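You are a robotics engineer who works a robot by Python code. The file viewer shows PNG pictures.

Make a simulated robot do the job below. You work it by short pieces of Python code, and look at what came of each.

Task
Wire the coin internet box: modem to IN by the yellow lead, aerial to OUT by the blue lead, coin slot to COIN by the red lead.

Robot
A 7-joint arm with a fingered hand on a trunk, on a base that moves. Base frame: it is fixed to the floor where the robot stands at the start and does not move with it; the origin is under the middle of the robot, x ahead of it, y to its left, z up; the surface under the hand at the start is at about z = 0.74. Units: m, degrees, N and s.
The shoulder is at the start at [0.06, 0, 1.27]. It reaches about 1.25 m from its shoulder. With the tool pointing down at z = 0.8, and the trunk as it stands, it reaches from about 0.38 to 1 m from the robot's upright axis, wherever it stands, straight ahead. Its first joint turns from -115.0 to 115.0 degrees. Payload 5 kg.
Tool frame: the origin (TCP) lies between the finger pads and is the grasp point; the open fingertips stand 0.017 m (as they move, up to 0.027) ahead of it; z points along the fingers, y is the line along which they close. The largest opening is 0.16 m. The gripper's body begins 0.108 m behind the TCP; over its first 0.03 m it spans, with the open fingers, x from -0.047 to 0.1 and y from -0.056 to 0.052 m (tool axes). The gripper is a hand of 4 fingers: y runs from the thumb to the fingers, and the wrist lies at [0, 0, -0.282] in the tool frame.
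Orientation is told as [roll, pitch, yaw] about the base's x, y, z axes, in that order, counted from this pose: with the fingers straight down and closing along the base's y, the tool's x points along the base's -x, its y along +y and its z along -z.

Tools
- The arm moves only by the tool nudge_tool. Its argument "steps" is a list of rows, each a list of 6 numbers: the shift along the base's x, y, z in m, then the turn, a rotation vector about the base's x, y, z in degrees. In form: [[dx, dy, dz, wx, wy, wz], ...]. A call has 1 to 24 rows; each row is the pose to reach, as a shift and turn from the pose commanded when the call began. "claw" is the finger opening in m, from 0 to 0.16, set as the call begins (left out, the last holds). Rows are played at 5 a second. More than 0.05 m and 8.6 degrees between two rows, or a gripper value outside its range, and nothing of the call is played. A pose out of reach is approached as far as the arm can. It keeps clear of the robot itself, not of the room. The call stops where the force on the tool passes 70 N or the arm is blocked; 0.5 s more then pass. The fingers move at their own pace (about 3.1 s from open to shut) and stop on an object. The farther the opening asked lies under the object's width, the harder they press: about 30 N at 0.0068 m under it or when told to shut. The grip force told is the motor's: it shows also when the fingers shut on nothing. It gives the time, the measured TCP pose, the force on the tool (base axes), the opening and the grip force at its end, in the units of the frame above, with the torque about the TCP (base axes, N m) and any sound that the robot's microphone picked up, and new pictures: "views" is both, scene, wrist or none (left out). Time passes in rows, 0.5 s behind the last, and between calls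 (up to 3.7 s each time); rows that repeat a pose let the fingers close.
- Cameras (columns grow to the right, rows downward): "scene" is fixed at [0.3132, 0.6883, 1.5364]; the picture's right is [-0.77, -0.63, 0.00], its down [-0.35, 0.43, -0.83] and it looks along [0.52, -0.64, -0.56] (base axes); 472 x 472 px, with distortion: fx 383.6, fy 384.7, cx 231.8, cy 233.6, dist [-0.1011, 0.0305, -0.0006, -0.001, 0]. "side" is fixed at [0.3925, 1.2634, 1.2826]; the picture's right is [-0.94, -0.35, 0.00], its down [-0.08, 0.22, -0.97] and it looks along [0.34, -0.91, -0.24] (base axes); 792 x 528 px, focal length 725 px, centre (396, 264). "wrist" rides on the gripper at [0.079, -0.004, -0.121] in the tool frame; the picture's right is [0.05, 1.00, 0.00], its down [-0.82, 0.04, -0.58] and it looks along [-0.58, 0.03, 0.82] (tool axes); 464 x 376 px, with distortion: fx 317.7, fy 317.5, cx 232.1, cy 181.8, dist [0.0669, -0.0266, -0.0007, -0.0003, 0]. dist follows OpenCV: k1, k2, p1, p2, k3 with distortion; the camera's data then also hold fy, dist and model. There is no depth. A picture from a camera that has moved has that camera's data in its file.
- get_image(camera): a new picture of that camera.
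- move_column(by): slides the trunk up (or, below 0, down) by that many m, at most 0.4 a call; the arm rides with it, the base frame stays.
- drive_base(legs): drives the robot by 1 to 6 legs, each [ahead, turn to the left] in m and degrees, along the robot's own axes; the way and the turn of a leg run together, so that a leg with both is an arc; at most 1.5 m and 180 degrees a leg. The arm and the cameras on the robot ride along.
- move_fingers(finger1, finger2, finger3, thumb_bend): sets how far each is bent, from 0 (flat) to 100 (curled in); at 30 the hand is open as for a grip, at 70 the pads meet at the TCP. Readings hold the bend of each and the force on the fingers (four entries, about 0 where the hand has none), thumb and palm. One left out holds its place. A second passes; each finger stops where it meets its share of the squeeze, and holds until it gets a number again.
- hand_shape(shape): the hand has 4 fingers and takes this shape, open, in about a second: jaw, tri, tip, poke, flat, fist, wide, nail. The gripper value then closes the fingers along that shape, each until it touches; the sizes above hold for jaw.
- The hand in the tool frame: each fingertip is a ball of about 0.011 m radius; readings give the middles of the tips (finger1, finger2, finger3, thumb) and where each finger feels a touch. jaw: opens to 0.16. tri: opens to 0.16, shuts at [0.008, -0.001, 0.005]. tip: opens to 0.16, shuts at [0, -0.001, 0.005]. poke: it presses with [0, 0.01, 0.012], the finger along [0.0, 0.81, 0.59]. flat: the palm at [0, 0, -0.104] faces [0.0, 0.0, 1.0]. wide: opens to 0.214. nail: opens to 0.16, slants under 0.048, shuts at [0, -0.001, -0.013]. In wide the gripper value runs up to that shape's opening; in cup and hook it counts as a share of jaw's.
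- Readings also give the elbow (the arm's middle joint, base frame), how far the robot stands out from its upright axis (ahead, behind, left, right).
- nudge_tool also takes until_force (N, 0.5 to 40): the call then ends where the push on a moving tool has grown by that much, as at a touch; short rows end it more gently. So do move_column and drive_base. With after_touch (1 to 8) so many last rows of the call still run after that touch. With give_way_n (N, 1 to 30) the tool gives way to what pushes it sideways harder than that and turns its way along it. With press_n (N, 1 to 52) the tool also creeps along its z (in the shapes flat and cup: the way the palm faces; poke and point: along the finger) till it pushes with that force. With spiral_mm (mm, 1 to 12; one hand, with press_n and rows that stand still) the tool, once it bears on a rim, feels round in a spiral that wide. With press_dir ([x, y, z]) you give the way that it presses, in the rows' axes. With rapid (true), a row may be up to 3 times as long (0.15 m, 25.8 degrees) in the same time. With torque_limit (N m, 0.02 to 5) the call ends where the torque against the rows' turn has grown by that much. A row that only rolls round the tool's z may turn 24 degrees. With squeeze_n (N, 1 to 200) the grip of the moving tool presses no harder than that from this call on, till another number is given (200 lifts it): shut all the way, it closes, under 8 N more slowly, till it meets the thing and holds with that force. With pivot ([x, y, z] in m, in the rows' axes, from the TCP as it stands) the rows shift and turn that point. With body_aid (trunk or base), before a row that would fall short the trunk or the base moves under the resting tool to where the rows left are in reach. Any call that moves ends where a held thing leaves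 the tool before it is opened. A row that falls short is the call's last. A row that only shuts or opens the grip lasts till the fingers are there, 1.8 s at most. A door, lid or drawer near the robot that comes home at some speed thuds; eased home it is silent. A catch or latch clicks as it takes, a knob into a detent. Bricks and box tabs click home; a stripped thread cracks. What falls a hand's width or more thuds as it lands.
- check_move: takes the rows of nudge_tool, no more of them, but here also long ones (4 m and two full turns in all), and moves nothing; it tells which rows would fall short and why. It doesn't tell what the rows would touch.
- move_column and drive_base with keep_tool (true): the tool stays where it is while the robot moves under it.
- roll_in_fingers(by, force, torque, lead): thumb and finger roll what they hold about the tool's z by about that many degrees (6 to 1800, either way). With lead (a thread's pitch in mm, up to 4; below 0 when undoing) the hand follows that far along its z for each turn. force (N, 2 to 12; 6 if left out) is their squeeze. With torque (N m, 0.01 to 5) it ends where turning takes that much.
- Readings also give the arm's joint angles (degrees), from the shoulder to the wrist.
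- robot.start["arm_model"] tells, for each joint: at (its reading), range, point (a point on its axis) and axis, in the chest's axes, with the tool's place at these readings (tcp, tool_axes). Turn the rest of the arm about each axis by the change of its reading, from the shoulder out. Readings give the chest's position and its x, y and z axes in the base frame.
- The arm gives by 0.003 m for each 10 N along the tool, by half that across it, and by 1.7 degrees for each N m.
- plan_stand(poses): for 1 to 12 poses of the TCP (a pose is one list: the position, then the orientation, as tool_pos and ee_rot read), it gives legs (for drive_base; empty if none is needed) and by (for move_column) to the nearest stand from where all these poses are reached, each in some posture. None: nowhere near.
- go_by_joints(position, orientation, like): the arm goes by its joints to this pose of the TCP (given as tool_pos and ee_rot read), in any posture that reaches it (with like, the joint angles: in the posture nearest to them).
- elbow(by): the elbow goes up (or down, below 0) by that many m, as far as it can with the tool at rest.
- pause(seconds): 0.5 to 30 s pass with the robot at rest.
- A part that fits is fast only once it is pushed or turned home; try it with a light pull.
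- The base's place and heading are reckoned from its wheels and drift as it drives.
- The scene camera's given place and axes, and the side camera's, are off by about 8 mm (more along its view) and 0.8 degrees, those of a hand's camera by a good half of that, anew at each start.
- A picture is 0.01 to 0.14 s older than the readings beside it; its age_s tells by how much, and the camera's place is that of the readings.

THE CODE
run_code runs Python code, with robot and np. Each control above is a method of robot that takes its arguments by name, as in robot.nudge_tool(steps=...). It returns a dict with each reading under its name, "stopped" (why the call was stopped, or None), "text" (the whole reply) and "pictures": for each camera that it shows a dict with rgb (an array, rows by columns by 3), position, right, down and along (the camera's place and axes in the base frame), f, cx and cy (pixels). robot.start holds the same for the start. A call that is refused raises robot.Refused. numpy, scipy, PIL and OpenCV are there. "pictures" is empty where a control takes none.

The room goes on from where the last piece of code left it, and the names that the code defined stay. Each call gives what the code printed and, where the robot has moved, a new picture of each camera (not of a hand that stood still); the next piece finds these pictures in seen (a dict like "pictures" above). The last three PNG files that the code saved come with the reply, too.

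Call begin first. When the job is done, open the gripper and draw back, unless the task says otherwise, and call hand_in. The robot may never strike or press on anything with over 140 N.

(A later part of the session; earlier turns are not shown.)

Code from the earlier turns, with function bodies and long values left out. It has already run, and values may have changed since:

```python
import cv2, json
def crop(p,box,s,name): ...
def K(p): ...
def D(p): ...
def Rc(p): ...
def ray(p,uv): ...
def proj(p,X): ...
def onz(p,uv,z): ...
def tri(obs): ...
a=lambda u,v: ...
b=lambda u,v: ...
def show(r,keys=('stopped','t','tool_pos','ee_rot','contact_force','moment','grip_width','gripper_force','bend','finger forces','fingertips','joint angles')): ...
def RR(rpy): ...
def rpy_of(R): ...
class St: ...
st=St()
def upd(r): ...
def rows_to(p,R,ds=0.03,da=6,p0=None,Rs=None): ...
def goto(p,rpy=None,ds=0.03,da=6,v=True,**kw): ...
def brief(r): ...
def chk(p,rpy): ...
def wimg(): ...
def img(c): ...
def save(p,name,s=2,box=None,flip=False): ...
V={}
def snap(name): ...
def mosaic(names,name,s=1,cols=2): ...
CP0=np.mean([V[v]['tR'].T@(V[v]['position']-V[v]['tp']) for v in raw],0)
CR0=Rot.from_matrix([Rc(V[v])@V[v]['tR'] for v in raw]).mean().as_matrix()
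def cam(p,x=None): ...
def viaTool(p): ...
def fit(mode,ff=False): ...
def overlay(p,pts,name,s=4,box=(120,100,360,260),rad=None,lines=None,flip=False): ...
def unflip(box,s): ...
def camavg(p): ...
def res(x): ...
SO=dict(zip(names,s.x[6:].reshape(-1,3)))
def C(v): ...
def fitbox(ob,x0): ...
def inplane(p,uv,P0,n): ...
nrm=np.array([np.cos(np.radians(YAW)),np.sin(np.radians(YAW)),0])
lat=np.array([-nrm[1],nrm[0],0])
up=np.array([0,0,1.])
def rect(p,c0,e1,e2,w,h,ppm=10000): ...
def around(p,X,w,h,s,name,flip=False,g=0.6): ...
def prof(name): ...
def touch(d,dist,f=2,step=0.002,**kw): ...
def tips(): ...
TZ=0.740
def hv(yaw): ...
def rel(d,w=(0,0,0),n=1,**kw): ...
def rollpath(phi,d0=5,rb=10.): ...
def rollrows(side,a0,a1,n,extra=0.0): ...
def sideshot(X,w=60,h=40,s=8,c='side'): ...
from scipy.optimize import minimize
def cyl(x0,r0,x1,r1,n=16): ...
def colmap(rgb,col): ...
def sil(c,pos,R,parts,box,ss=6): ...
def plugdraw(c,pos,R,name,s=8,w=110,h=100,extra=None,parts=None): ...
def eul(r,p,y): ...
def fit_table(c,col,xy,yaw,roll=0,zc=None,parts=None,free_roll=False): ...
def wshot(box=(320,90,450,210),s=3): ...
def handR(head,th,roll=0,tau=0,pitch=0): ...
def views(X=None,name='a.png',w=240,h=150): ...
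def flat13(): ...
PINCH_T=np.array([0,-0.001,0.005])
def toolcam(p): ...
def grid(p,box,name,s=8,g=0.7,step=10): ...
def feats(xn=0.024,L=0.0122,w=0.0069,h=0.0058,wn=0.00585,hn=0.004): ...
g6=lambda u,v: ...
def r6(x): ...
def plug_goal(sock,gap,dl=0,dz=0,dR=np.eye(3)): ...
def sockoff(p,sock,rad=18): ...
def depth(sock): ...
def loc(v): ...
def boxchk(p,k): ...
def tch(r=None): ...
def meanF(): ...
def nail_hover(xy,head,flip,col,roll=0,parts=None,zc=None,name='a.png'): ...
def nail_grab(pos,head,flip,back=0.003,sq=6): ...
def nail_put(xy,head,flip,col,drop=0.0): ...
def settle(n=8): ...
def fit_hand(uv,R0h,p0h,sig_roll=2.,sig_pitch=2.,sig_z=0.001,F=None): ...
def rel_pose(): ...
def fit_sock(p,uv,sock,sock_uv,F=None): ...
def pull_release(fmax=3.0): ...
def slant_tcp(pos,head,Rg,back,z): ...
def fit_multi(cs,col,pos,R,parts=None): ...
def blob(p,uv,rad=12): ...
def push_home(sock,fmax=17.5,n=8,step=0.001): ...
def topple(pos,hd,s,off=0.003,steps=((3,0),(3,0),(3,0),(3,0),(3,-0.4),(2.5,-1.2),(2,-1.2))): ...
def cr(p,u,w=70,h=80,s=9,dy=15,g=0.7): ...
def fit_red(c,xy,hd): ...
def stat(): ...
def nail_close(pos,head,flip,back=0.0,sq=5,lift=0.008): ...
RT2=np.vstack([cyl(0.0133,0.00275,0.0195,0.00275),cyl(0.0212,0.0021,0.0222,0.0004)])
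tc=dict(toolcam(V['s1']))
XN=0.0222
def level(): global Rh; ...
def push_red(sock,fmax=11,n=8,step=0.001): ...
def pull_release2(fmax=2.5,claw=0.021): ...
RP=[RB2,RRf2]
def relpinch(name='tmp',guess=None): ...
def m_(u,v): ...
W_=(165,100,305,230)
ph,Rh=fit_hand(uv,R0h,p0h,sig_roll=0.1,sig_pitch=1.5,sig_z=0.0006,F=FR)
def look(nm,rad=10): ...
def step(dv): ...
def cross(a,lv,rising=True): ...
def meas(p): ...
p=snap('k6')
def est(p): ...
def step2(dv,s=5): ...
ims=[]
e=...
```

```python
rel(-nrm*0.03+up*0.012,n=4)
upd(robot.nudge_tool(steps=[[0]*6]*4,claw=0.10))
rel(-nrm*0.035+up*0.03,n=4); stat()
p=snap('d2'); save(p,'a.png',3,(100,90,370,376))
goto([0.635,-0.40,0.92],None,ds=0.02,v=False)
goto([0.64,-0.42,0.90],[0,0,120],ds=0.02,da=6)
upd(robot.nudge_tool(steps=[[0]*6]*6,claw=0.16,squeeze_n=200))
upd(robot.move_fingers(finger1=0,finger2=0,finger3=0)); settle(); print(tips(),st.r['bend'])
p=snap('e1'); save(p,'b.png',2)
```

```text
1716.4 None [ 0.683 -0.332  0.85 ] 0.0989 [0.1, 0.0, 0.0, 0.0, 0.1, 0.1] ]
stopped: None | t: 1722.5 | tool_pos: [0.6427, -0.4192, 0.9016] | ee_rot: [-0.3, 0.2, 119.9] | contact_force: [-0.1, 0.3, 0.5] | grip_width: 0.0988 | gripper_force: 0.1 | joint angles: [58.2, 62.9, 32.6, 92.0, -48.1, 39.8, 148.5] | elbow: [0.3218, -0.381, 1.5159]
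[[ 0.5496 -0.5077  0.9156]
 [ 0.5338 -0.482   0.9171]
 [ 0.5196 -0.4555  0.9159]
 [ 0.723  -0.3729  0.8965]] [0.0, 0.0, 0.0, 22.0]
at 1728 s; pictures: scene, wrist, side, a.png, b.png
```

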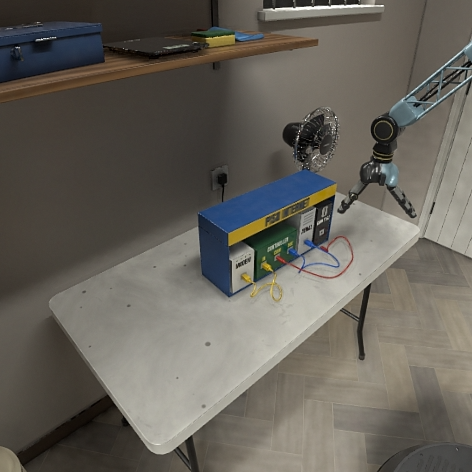

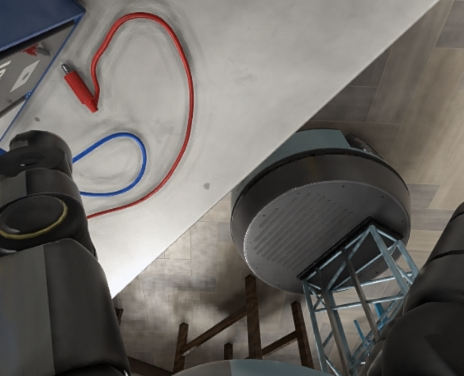

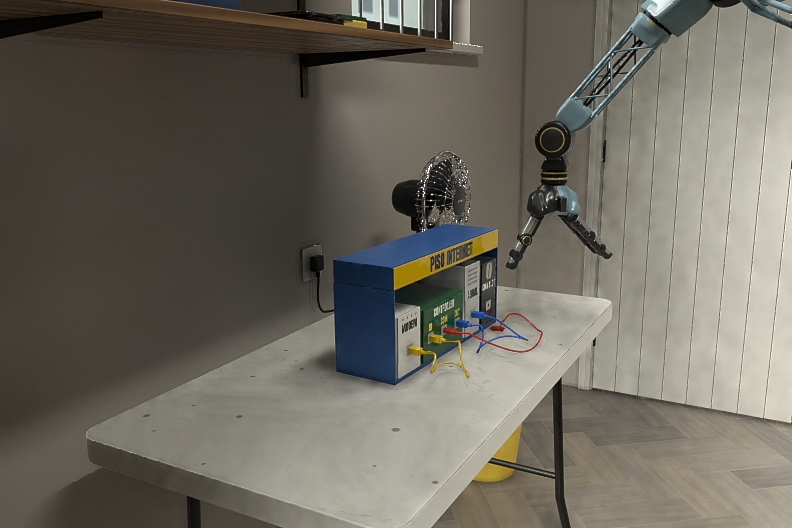

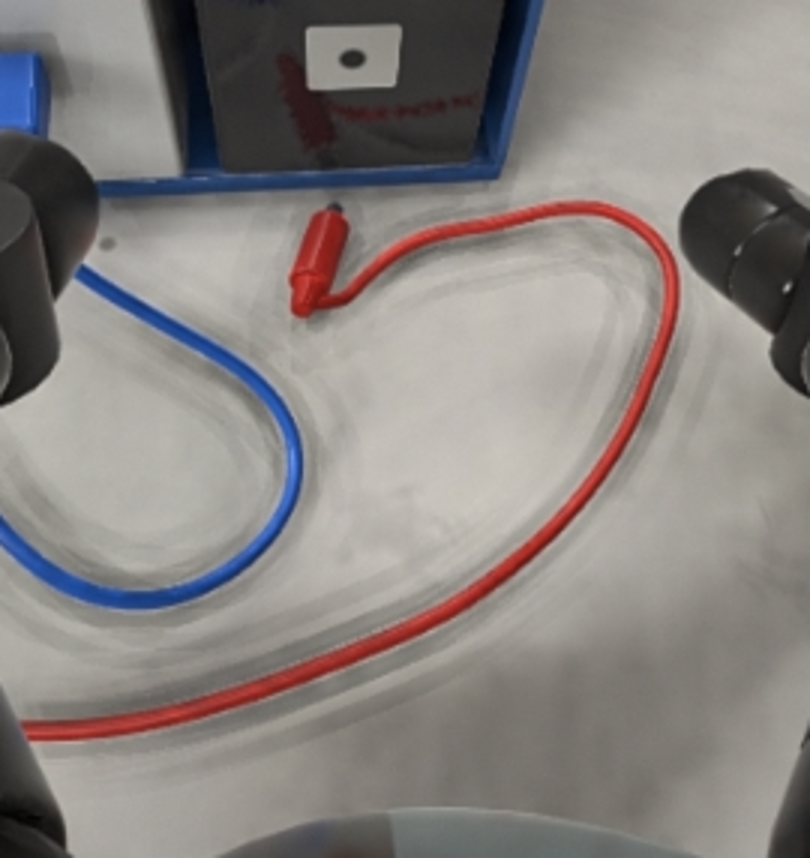

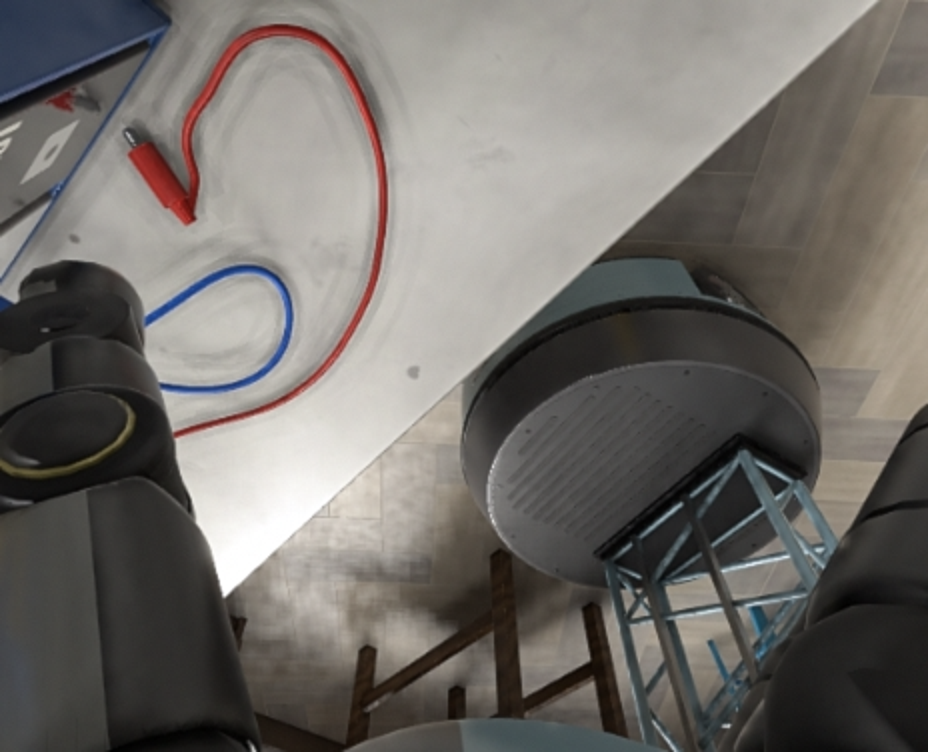

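```python
cb=C('e1')
for uv in [(190,220),(128,130),(186,150),(215,80),(245,38),(290,30),(340,60),(378,140),(382,240),(170,25)]:
    X=inplane(cb,(uv[0]/2-.25,uv[1]/2-.25),np.array([0,0,TZ+0.003]),up); d_=X-SO['slot']; print(uv,X.round(3),np.round([d_@nrm,d_@lat],3))
Rg=RR([0,0,120]); THt=np.array(st.r['fingertips'][3]); off=Rg@THt
T0=np.array([0.718,-0.392,TZ+0.03])
goto(T0-off+up*0.05,[0,0,120],ds=0.015,v=False,until_force=5)
goto(T0-off,[0,0,120],ds=0.01,v=False,until_force=4); print(tips()[3])
r=touch([0,0,-1],0.022,2,0.001); print(tips()[3],r['finger forces'],tch())
rel(up*0.002); ims=[]
for dv,L in ((np.array([-0.35,-0.937,0]),0.055),(np.array([-0.7,-0.714,0]),0.035),(np.array([-0.7,-0.714,0]),0.035)):
    r=rel(dv*L,n=int(L/0.005),until_force=2.5); print(r['stopped'],tips()[3],meanF(),st.r['finger forces'])
    ims.append(sideshot([0.70,-0.40,0.75],120,80,5,'scene'))
    if r['stopped']: break
mosaic(ims,'a.png',1,2)
```

```text
(190, 220) [ 0.731 -0.319  0.743] [-0.047  0.024]
(128, 130) [ 0.766 -0.345  0.743] [-0.007  0.006]
(186, 150) [ 0.743 -0.35   0.743] [-0.029 -0.004]
(215, 80) [ 0.742 -0.385  0.743] [-0.022 -0.039]
(245, 38) [ 0.738 -0.407  0.743] [-0.023 -0.061]
(290, 30) [ 0.724 -0.42   0.743] [-0.034 -0.076]
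(340, 60) [ 0.703 -0.421  0.743] [-0.055 -0.082]
(378, 140) [ 0.674 -0.401  0.743] [-0.086 -0.068]
(382, 240) [ 0.65  -0.36   0.743] [-0.118 -0.032]
(170, 25) [ 0.764 -0.395  0.743] [ 0.001 -0.044]
[ 0.7158 -0.3922  0.7703]
[ 0.7164 -0.3916  0.7509] [0.1, 0.0, 0.0, 0.0, 1.3, 0.0] ['touch: [-, -, -, [0.0005, -0.093, 0.0165]]', 'stopped in row 20: the force on the tool changed by as much as was asked; the commanded po']
None [ 0.6971 -0.4417  0.7543] [-0.07 -0.34  0.05] [0.0, 0.1, 0.0, 0.0, 0.1, 0.0]
None [ 0.6722 -0.4678  0.7541] [-0.01  0.39 -0.13] [0.0, 0.0, 0.0, 0.1, 0.1, 0.1]
None [ 0.6502 -0.4926  0.754 ] [-0.04  1.09  0.05] [0.2, 0.0, 0.0, 0.1, 0.0, 0.0]
at 1748 s; pictures: scene, wrist, side, a.png
```

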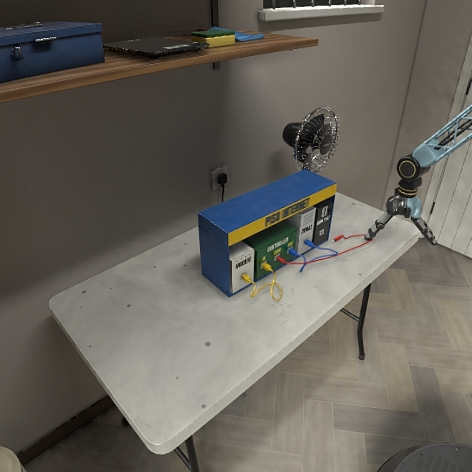

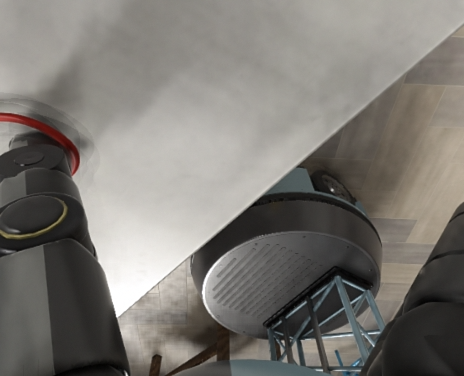

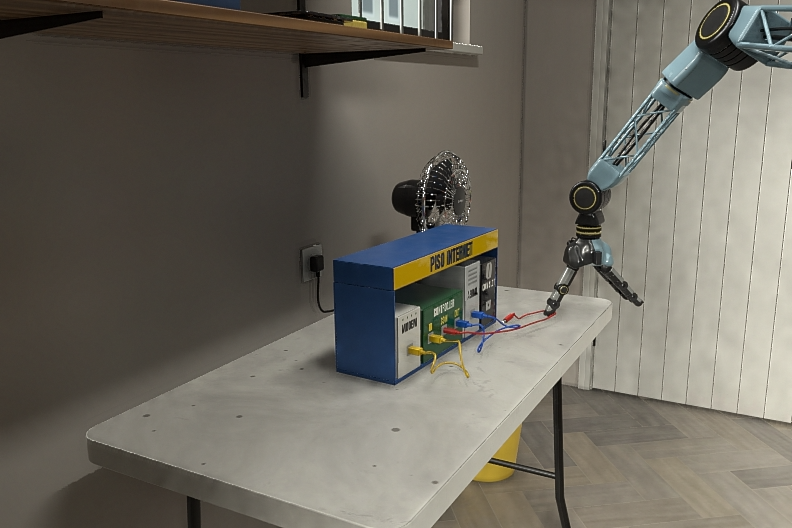

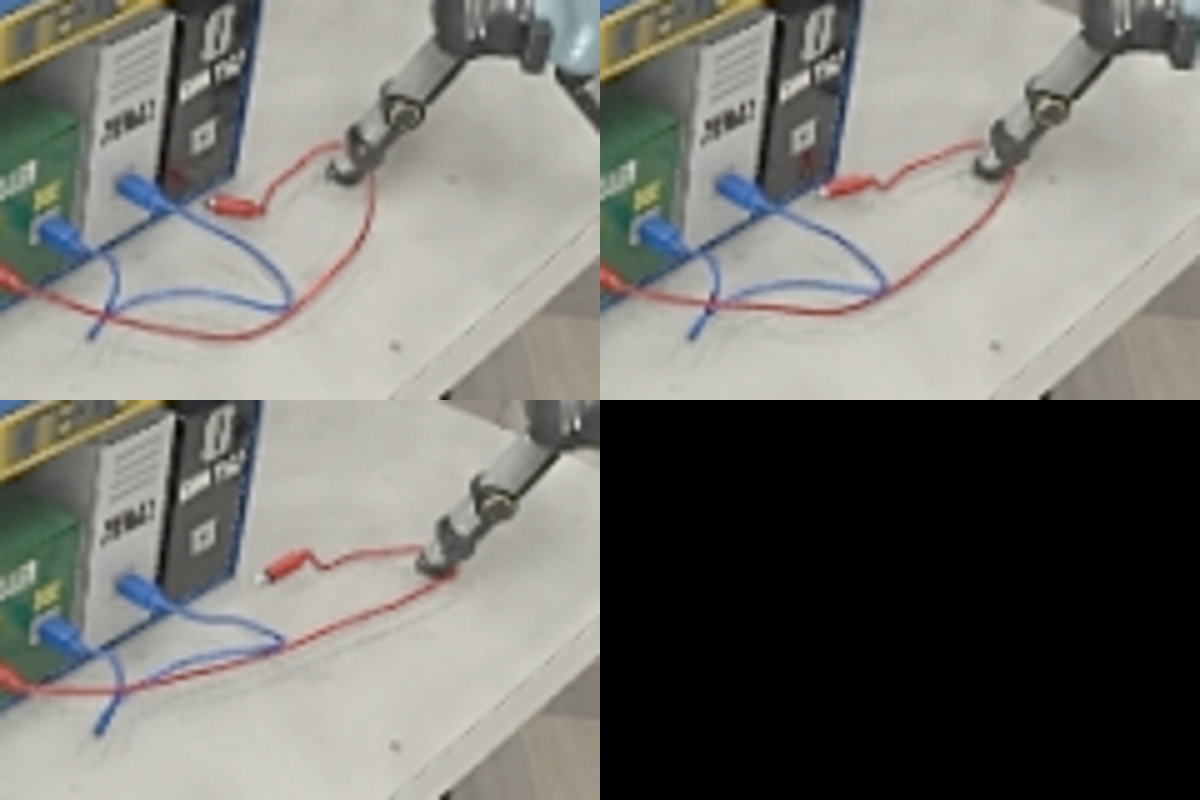

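```python
rel(np.array([0.45,0.89,0])*0.014,n=3); rel(up*0.06,n=4)
goto([0.675,-0.48,0.86],[0,0,125],ds=0.015,v=False)
p=snap('e2'); save(p,'a.png',2)
```

```text
at 1752 s; pictures: scene, wrist, side, a.png
```

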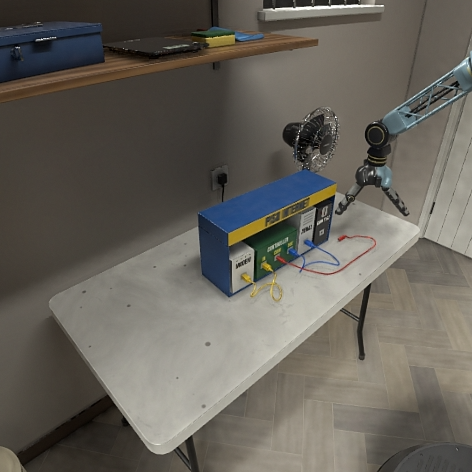

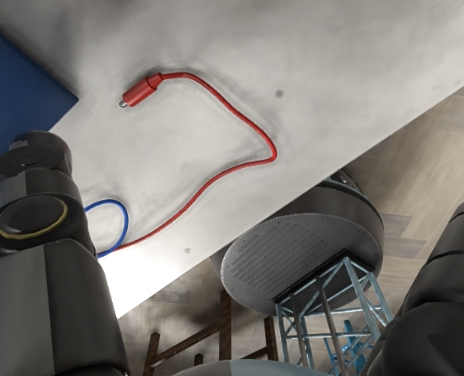

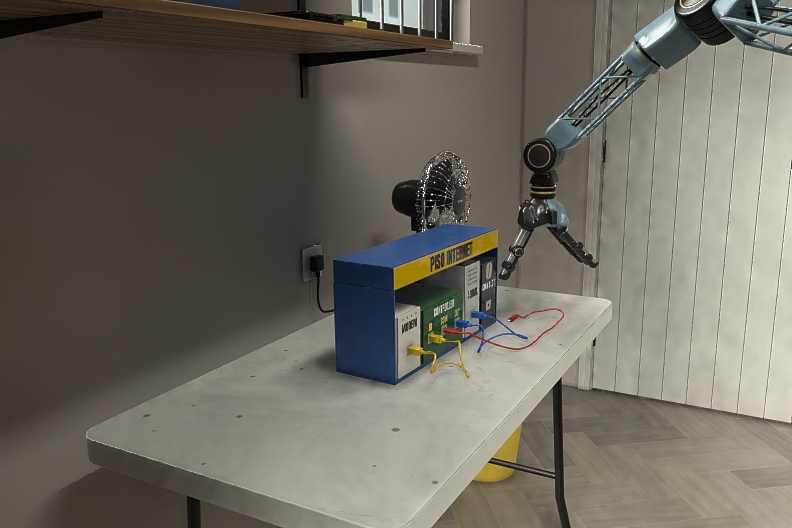

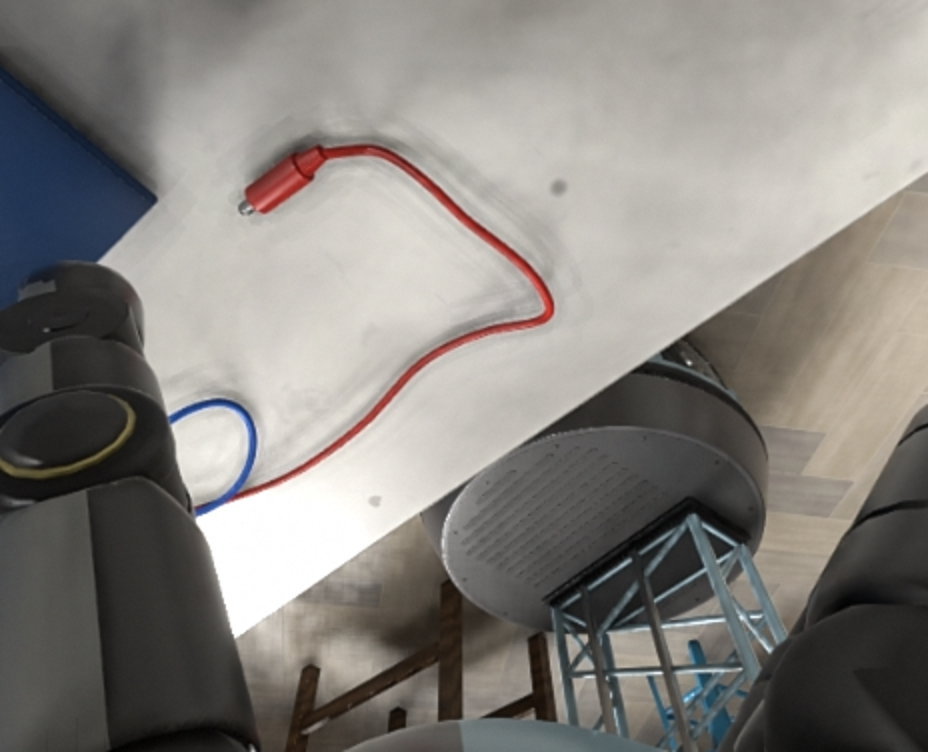

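```python
c=C('e2'); PTS=[]
for uv in [(243,210),(322,153),(360,150),(400,160),(440,195),(490,240),(550,305),(500,328),(420,365),(157,200)]:
    X=inplane(c,(uv[0]/2-.25,uv[1]/2-.25),np.array([0,0,TZ+0.004]),up); d_=X-SO['slot']; PTS.append(X); print(uv,X.round(3),np.round([d_@nrm,d_@lat],3))
Rg=RR([0,0,125]); off=Rg@THt
T0=PTS[2]+hv(105)*0.024; T0[2]=TZ+0.03; print(T0)
goto(T0-off+up*0.04,Rg,ds=0.015,v=False,until_force=4)
goto(T0-off,Rg,ds=0.01,v=False,until_force=3); print(tips()[3])
Wb=(0,40,190,230); ims=[wshot(Wb,2)]
r=touch([0,0,-1],0.022,2,0.001); print(tips()[3],r['finger forces']); rel(up*0.0015); ims.append(wshot(Wb,2))
for i in range(3):
    r=rel(hv(-108)*0.024,n=5,until_force=2.5); print(tips()[3],r['finger forces'],r['contact_force'],r['stopped']); ims.append(wshot(Wb,2))
    if r['stopped']: break
mosaic(ims,'a.png',1,3)
```

```text
(243, 210) [ 0.735 -0.415  0.744] [-0.024 -0.07 ]
(322, 153) [ 0.722 -0.455  0.744] [-0.029 -0.111]
(360, 150) [ 0.711 -0.465  0.744] [-0.038 -0.123]
(400, 160) [ 0.697 -0.471  0.744] [-0.051 -0.132]
(440, 195) [ 0.676 -0.47   0.744] [-0.071 -0.135]
(490, 240) [ 0.648 -0.467  0.744] [-0.099 -0.138]
(550, 305) [ 0.606 -0.459  0.744] [-0.142 -0.138]
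(500, 328) [ 0.616 -0.436  0.744] [-0.137 -0.113]
(420, 365) [ 0.633 -0.396  0.744] [-0.128 -0.071]
(157, 200) [ 0.763 -0.398  0.744] [-0.    -0.047]
[ 0.7046 -0.4415  0.77  ]
[ 0.704  -0.4415  0.7691]
[ 0.703  -0.4428  0.7511] [0.0, 0.0, 0.1, 0.1, 1.5, 0.0]
[ 0.6972 -0.4636  0.7525] [0.1, 0.0, 0.0, 0.0, 0.0, 0.0] [0.2, -0.5, -0.5] None
[ 0.6891 -0.4858  0.7515] [0.1, 0.0, 0.1, 0.0, 0.0, 0.0] [0.1, 0.1, 0.5] None
[ 0.6814 -0.5091  0.7523] [0.0, 0.0, 0.1, 0.0, 0.0, 0.0] [0.4, 0.3, 0.5] None
at 1768 s; pictures: scene, wrist, side, a.png
```

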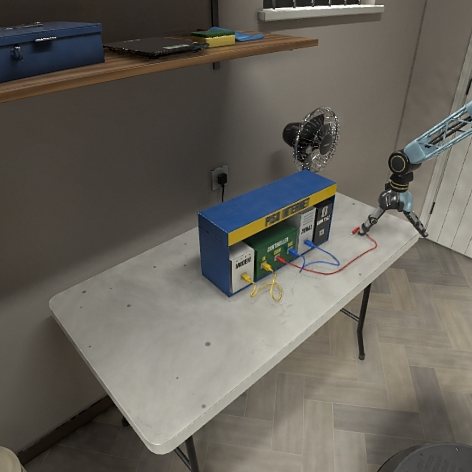

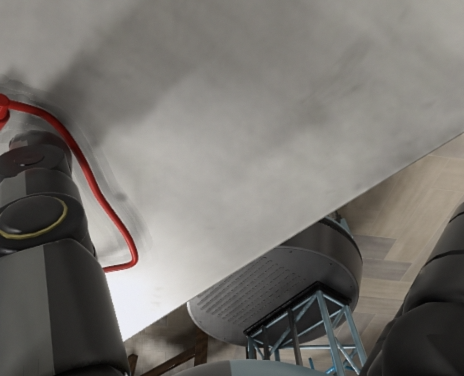

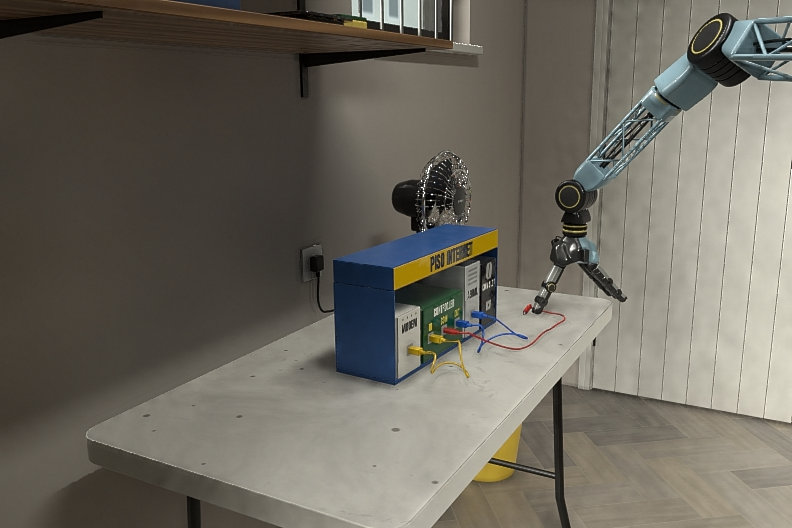

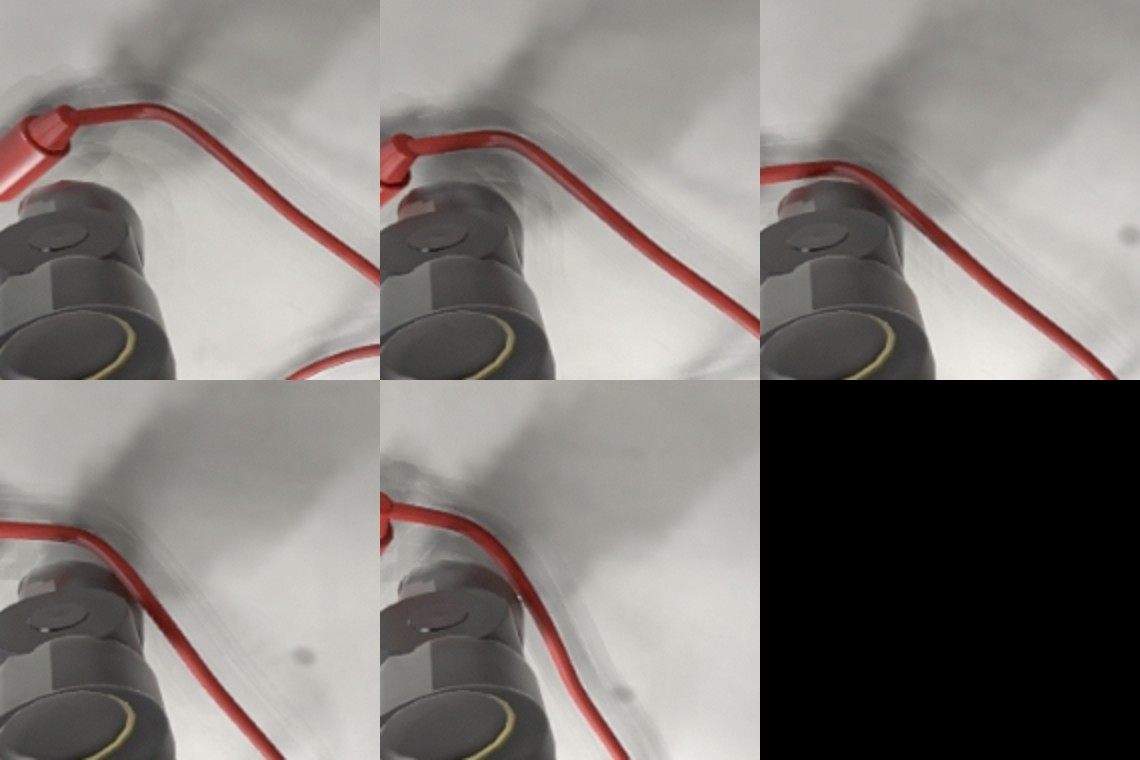

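```python
rel(hv(65)*0.006+up*0.002,n=2); rel(up*0.06,n=5)
goto([0.685,-0.53,0.84],[0,0,150],ds=0.015,v=False,until_force=4); stat()
p=snap('e3'); save(p,'a.png',2)
mosaic([sideshot([0.70,-0.45,0.75],120,80,6),sideshot([0.70,-0.45,0.75],120,80,6,'scene')],'b.png',1,2)
```

```text
1774.0 None [ 0.684 -0.529  0.84 ] 0.2064 [0.0, 0.0, 0.0, 0.0, 0.0, 0.0] ]
at 1775 s; pictures: scene, wrist, side, a.png, b.png
```

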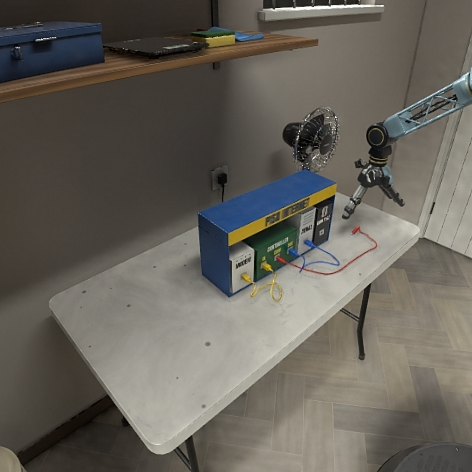

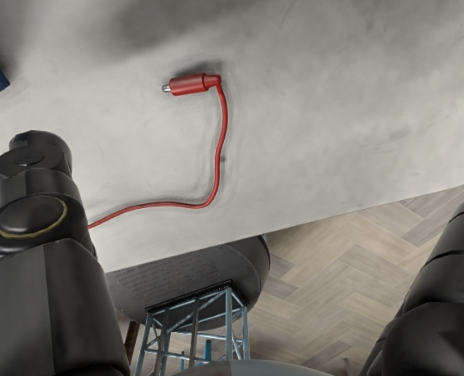

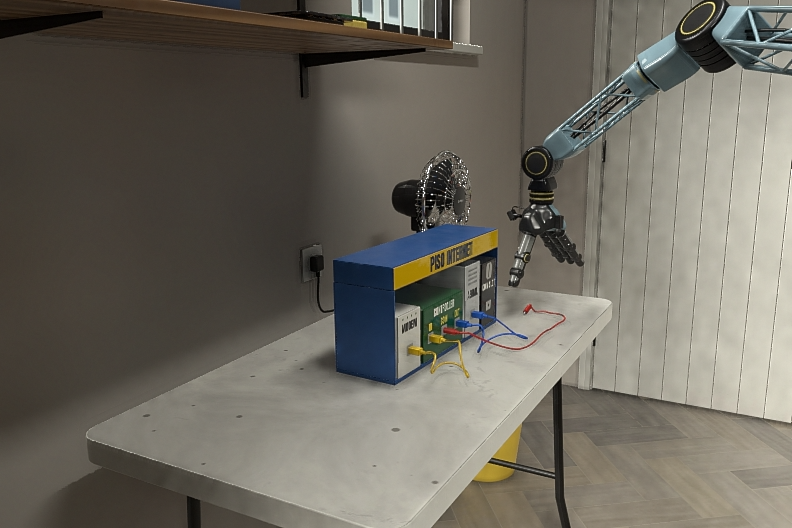

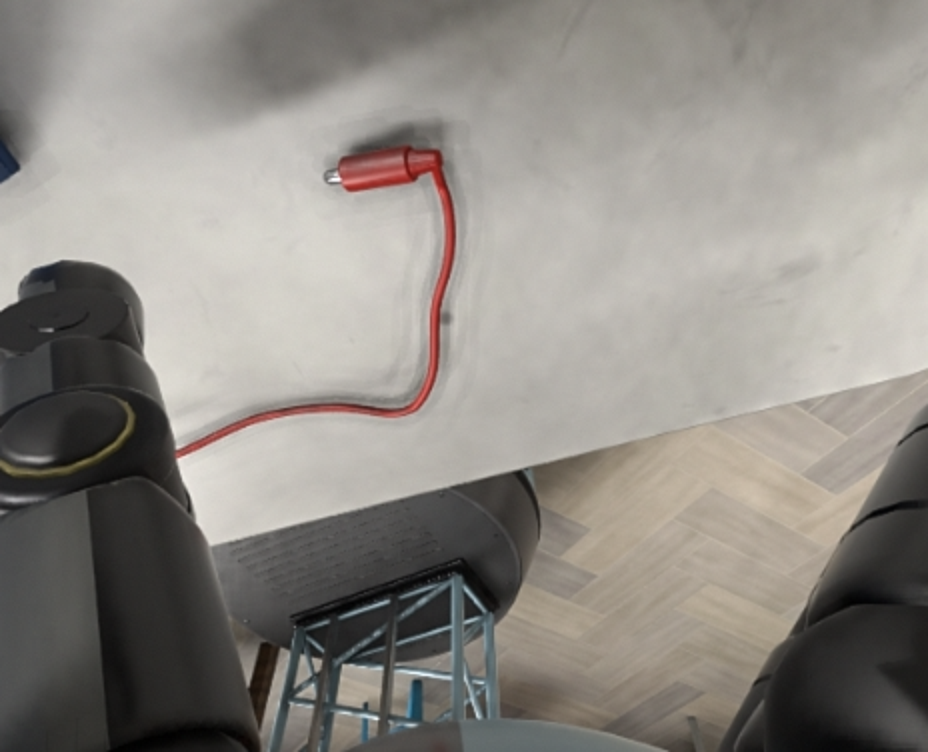

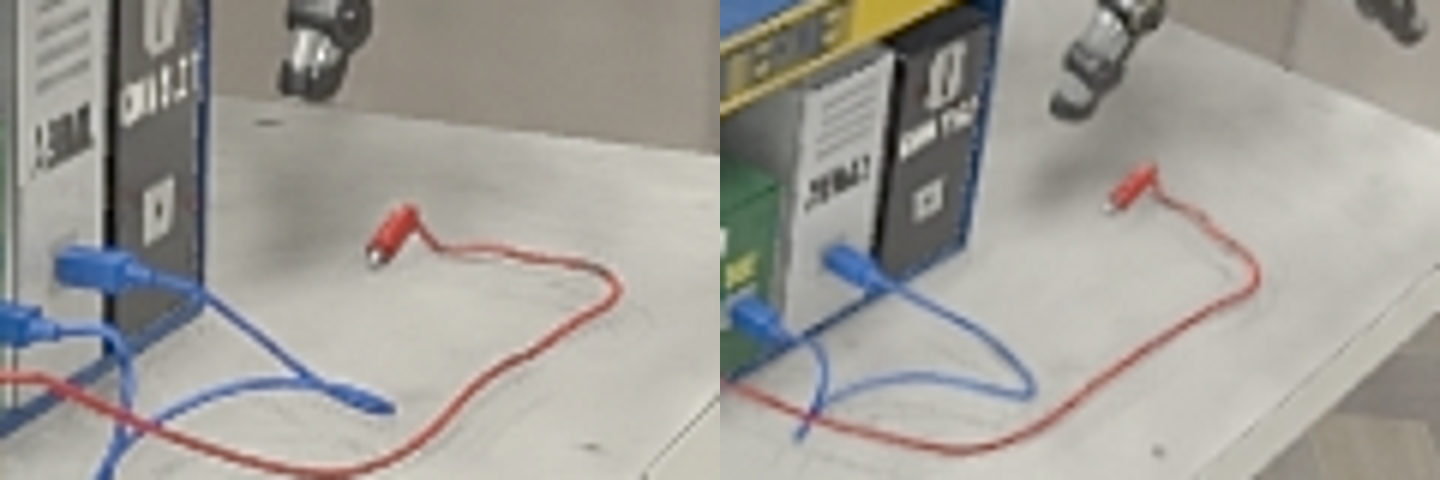

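```python
goto([0.64,-0.53,0.87],[0,0,190],ds=0.015,da=6,v=False)
upd(robot.hand_shape(shape='tip')); upd(robot.nudge_tool(steps=[[0]*6]*4,claw=0.10))
goto([0.66,-0.54,0.87],[0,0,250],ds=0.015,da=6)
goto([0.70,-0.545,0.83],handR(72,20,0,0),ds=0.012,da=5,until_force=4)
p=snap('e4'); save(p,'a.png',2)
for th_ in (48,):
    Rg=handR(72,th_,-6,-3); print(rpy_of(Rg)); print(chk([0.70,-0.52,0.78],rpy_of(Rg)))
```

```text
stopped: None | t: 1782.3 | tool_pos: [0.6598, -0.5381, 0.8711] | ee_rot: [-0.3, -0.1, -109.8] | contact_force: [0.2, 0.0, 0.3] | grip_width: 0.1019 | gripper_force: 0.1 | joint angles: [68.9, 79.0, 51.1, 73.1, -64.7, 58.0, 12.8] | elbow: [0.2699, -0.4493, 1.3842]
stopped: None | t: 1785.1 | tool_pos: [0.6993, -0.547, 0.8291] | ee_rot: [0.2, 19.9, -108.2] | contact_force: [0.0, 0.0, 0.5] | grip_width: 0.1019 | gripper_force: 0.1 | joint angles: [67.6, 94.3, 62.4, 48.8, -52.9, 68.9, -11.1] | elbow: [0.2828, -0.4458, 1.2683]
[  11.9268   47.6526 -101.3781]
every row is in reach
fingertips at the last pose, as now bent (base frame): [[0.814, -0.549, 0.829], [0.759, -0.534, 0.784], [0.804, -0.587, 0.782], [0.644, -0.494, 0.769]]
at 1786 s; pictures: scene, wrist, side, a.png
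```

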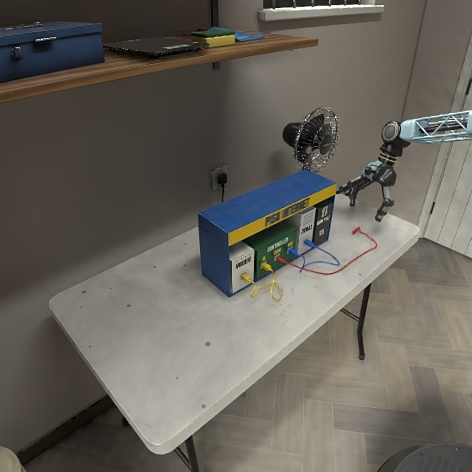

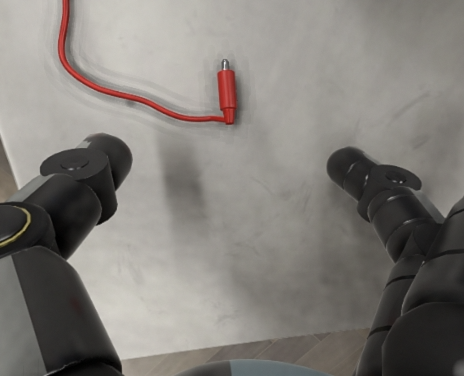

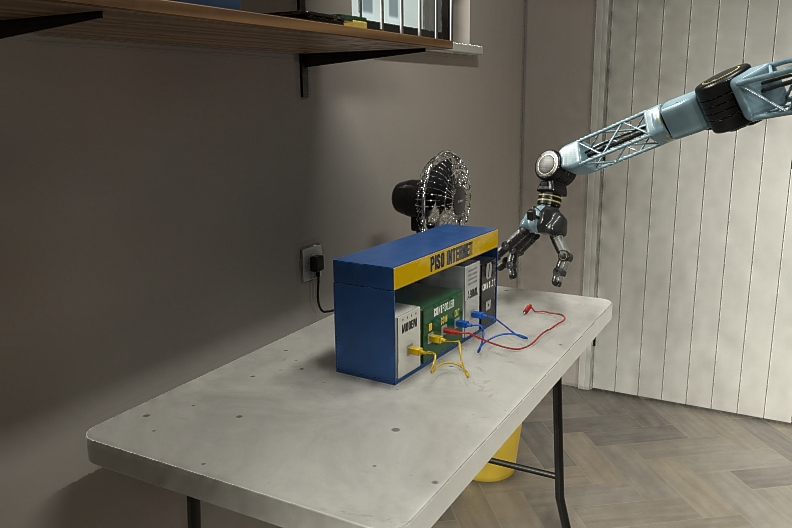

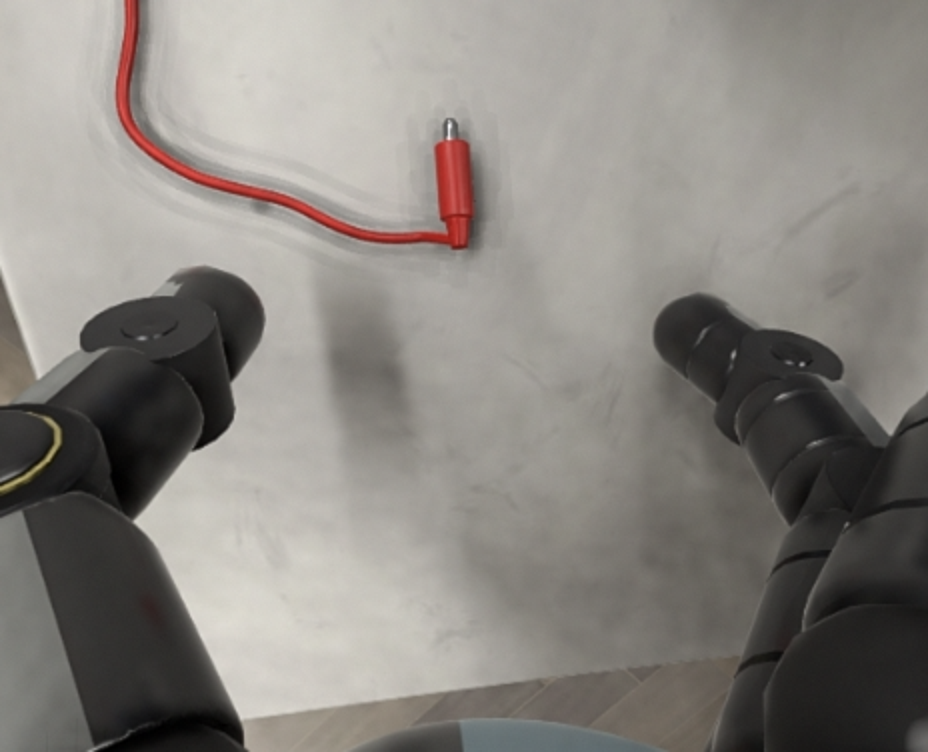

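```python
h2=lambda u,v:(u/2-.25,v/2-.25)
N_,er=tri([(C('e3'),h2(330,177)),(C('e4'),h2(450,125))]); print('dome',N_,er)
T_,er=tri([(C('e3'),h2(440,158)),(C('e4'),h2(459,247))]); print('tail',T_,er)
ax=(N_-T_); print(np.linalg.norm(ax)); ax/=np.linalg.norm(ax); hd=np.degrees(np.arctan2(ax[1],ax[0])); pt_=np.degrees(np.arcsin(-ax[2])); print(hd,pt_)
pos=N_-ax*0.0195
Rg=handR(hd,48,-6,-3)
goto(pos+up*0.05-hv(hd)*0.02-Rg@PINCH_T,Rg,ds=0.01,da=4,until_force=4)
upd(robot.nudge_tool(steps=[[0]*6]*8,claw=0.03)); settle()
p=snap('e5'); save(p,'a.png',2); print(tips())
```

```text
dome [ 0.7133 -0.4923  0.7458] [array([0.4, 0.1]), array([ 0.2, -0.4])]
tail [ 0.705  -0.5323  0.7576] [array([0.1, 0. ]), array([ 0.1, -0.1])]
0.04254813792086492
78.303427141587 16.09589325199713
stopped: None | t: 1787.5 | tool_pos: [0.7047, -0.5355, 0.8115] | ee_rot: [7.7, 40.7, -99.6] | contact_force: [-0.3, -0.7, -0.7] | grip_width: 0.102 | gripper_force: 0.1 | joint angles: [59.9, 105.8, 72.9, 18.7, -40.2, 86.9, -36.7] | elbow: [0.3358, -0.3906, 1.1759]
[[ 0.824  -0.5535  0.8555]
 [ 0.7297 -0.5381  0.8096]
 [ 0.8167 -0.598   0.816 ]
 [ 0.6782 -0.526   0.8057]]
at 1792 s; pictures: scene, wrist, side, a.png
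```

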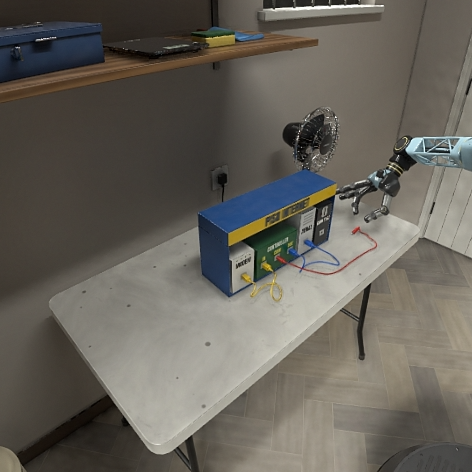

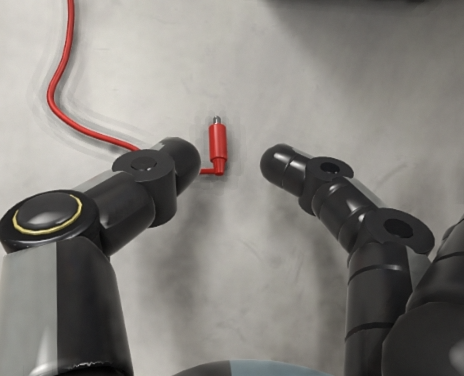

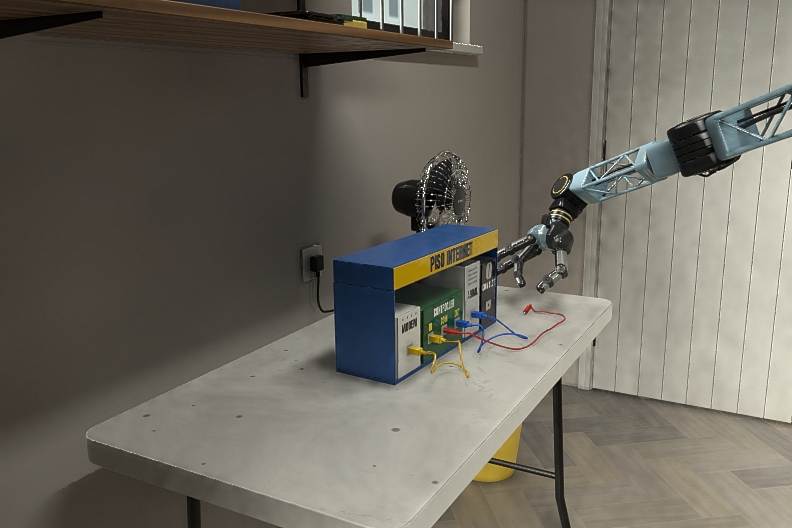

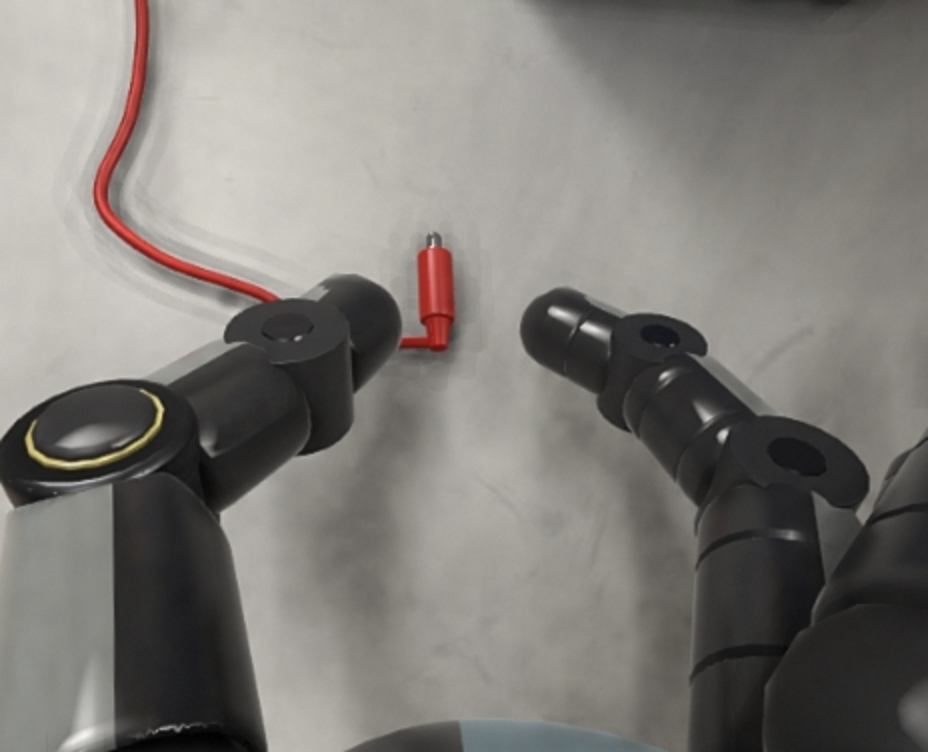

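```python
r=upd(robot.move_column(by=-0.16,keep_tool=True)); brief(r)
Rg=handR(hd,48,-4,-3)
goto(pos+up*0.04-hv(hd)*0.012-Rg@PINCH_T,Rg,ds=0.008,da=3,until_force=4)
p=snap('e6'); print(tips()); G=grid(p,(180,100,280,210),'a.png',8)
print(proj(C(p),[N_,T_]))
```

```text
stopped: None | t: 1795.3 | tool_pos: [0.7046, -0.5352, 0.8128] | ee_rot: [7.7, 40.7, -99.6] | contact_force: [-1.3, -1.4, 0.2] | grip_width: 0.031 | gripper_force: 0.0 | joint angles: [71.0, 93.6, 74.6, 43.1, -39.9, 84.8, -22.8] | elbow: [0.2621, -0.4567, 1.1244]
stopped: None | t: 1796.6 | tool_pos: [0.706, -0.5251, 0.7946] | ee_rot: [9.2, 48.3, -97.0] | contact_force: [-0.7, 0.4, -0.3] | grip_width: 0.031 | gripper_force: 0.0 | joint angles: [67.1, 97.9, 76.4, 32.8, -36.2, 91.9, -28.5] | elbow: [0.2888, -0.4389, 1.0856]
[[ 0.8247 -0.5451  0.8401]
 [ 0.7316 -0.5263  0.7929]
 [ 0.8201 -0.5843  0.795 ]
 [ 0.6799 -0.5152  0.7887]]
[[219.3933 139.7571]
 [221.5742 197.1501]]
at 1797 s; pictures: scene, wrist, side, a.png
```

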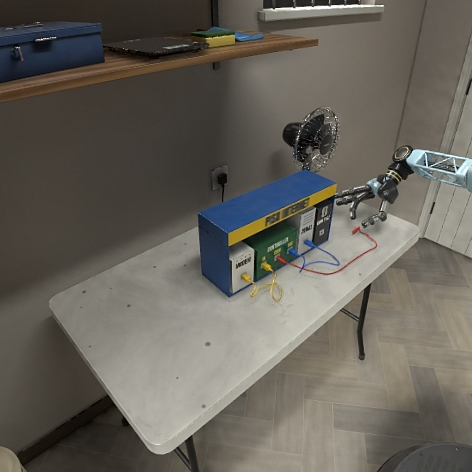

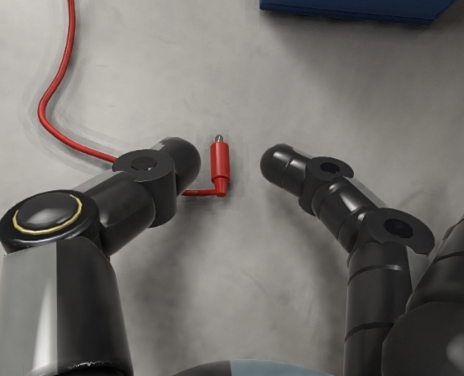

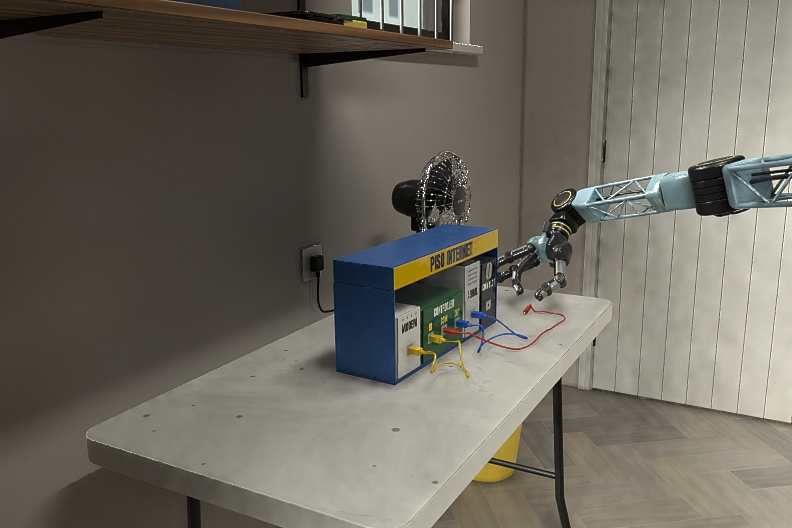

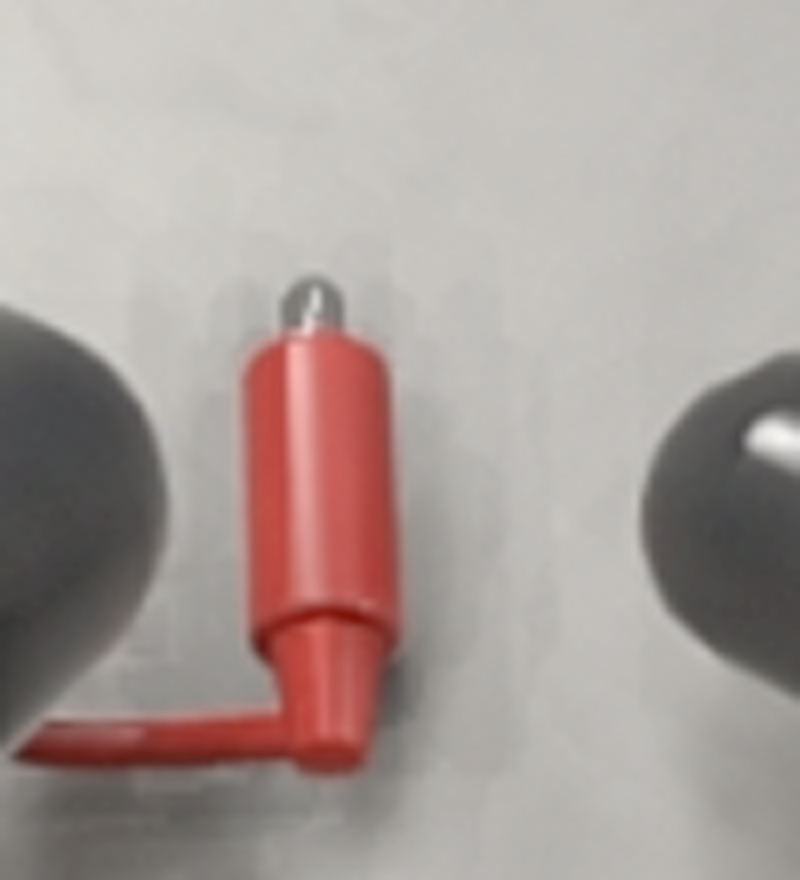

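```python
def fit_prop(c,xy,yaw,pitch):
    M=colmap(c['rgb'],'r'); z=TZ+0.0061*np.cos(np.radians(pitch))+0.0128*np.sin(np.radians(pitch))
    pose=lambda x:(np.array([x[0]/1000,x[1]/1000,z]),eul(0,pitch,x[2])); x=np.array([xy[0]*1000,xy[1]*1000,yaw],float)
    for blur in (4,2,0):
        u,v=proj(c,pose(x)[0])[0]; box=np.array([u-45,v-55,u+45,v+55]).astype(int)
        m=M[box[1]:box[3],box[0]:box[2]].astype(np.float32); g=(lambda a:cv2.GaussianBlur(a,(0,0),blur)) if blur else (lambda a:a)
        mm=g(m); f=lambda x:((g(sil(c,*pose(x),RP,box))-mm)**2).sum()
        o=minimize(f,x,method='Nelder-Mead',options=dict(initial_simplex=np.vstack([x,x+np.diag([3,3,6])*(1+blur)/3]),xatol=0.03,fatol=0.02)); x=o.x
    return (*pose(x),x,o.fun)
def relp2(guess,yaw,pitch=16):
    p=snap('tmp'); pos,R,x,e=fit_prop(C(p),guess[:2],yaw,pitch); P=st.p+st.R@PINCH_T
    o=R.T@(P-pos)*1000; print('plug',pos.round(4),round(x[2],1),'pinch along,left,up',o.round(1),'z',round((P[2]-TZ)*1000,1),round(e)); return pos,R,x[2],o
print(fit_multi([C('e3'),C('e4'),C('e6')],'r',pos,eul(0,16,hd),parts=RP)[:2])
pos,Rp,hd,o=relp2(pos,hd); ims=[wshot(W_,3)]
Rg=handR(hd-1,48,-4,-3)
tgt=pos-Rp[:,0]*0.007
goto(tgt+up*0.022-Rg@PINCH_T,Rg,ds=0.005,da=3,v=False,until_force=3)
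upd(robot.nudge_tool(steps=[[0]*6]*5,claw=0.02)); settle()
pos,Rp,hd,o=relp2(pos,hd); ims.append(wshot(W_,3)); print(tips()); mosaic(ims,'a.png',1,2)
plugdraw(C('tmp'),pos,Rp,'b.png',parts=[(q,(0,255,0)) for q in RP+[RT2]])
```

```text
(array([ 0.7091, -0.5111,  0.751 ]), array([[ 0.1953, -0.9574,  0.2127],
       [ 0.9314,  0.2491,  0.2656],
       [-0.3073,  0.1462,  0.9403]]))
plug [ 0.7095 -0.5095  0.7494] 77.8 pinch along,left,up [-22.9   0.5  36.7] z 51.0 187
plug [ 0.7094 -0.5102  0.7494] 78.2 pinch along,left,up [-12.7   0.5  20. ] z 32.2 214
[[ 0.827  -0.5438  0.8208]
 [ 0.7275 -0.5219  0.7739]
 [ 0.8203 -0.5844  0.7756]
 [ 0.6867 -0.5116  0.7703]]
at 1802 s; pictures: scene, wrist, side, a.png, b.png
```

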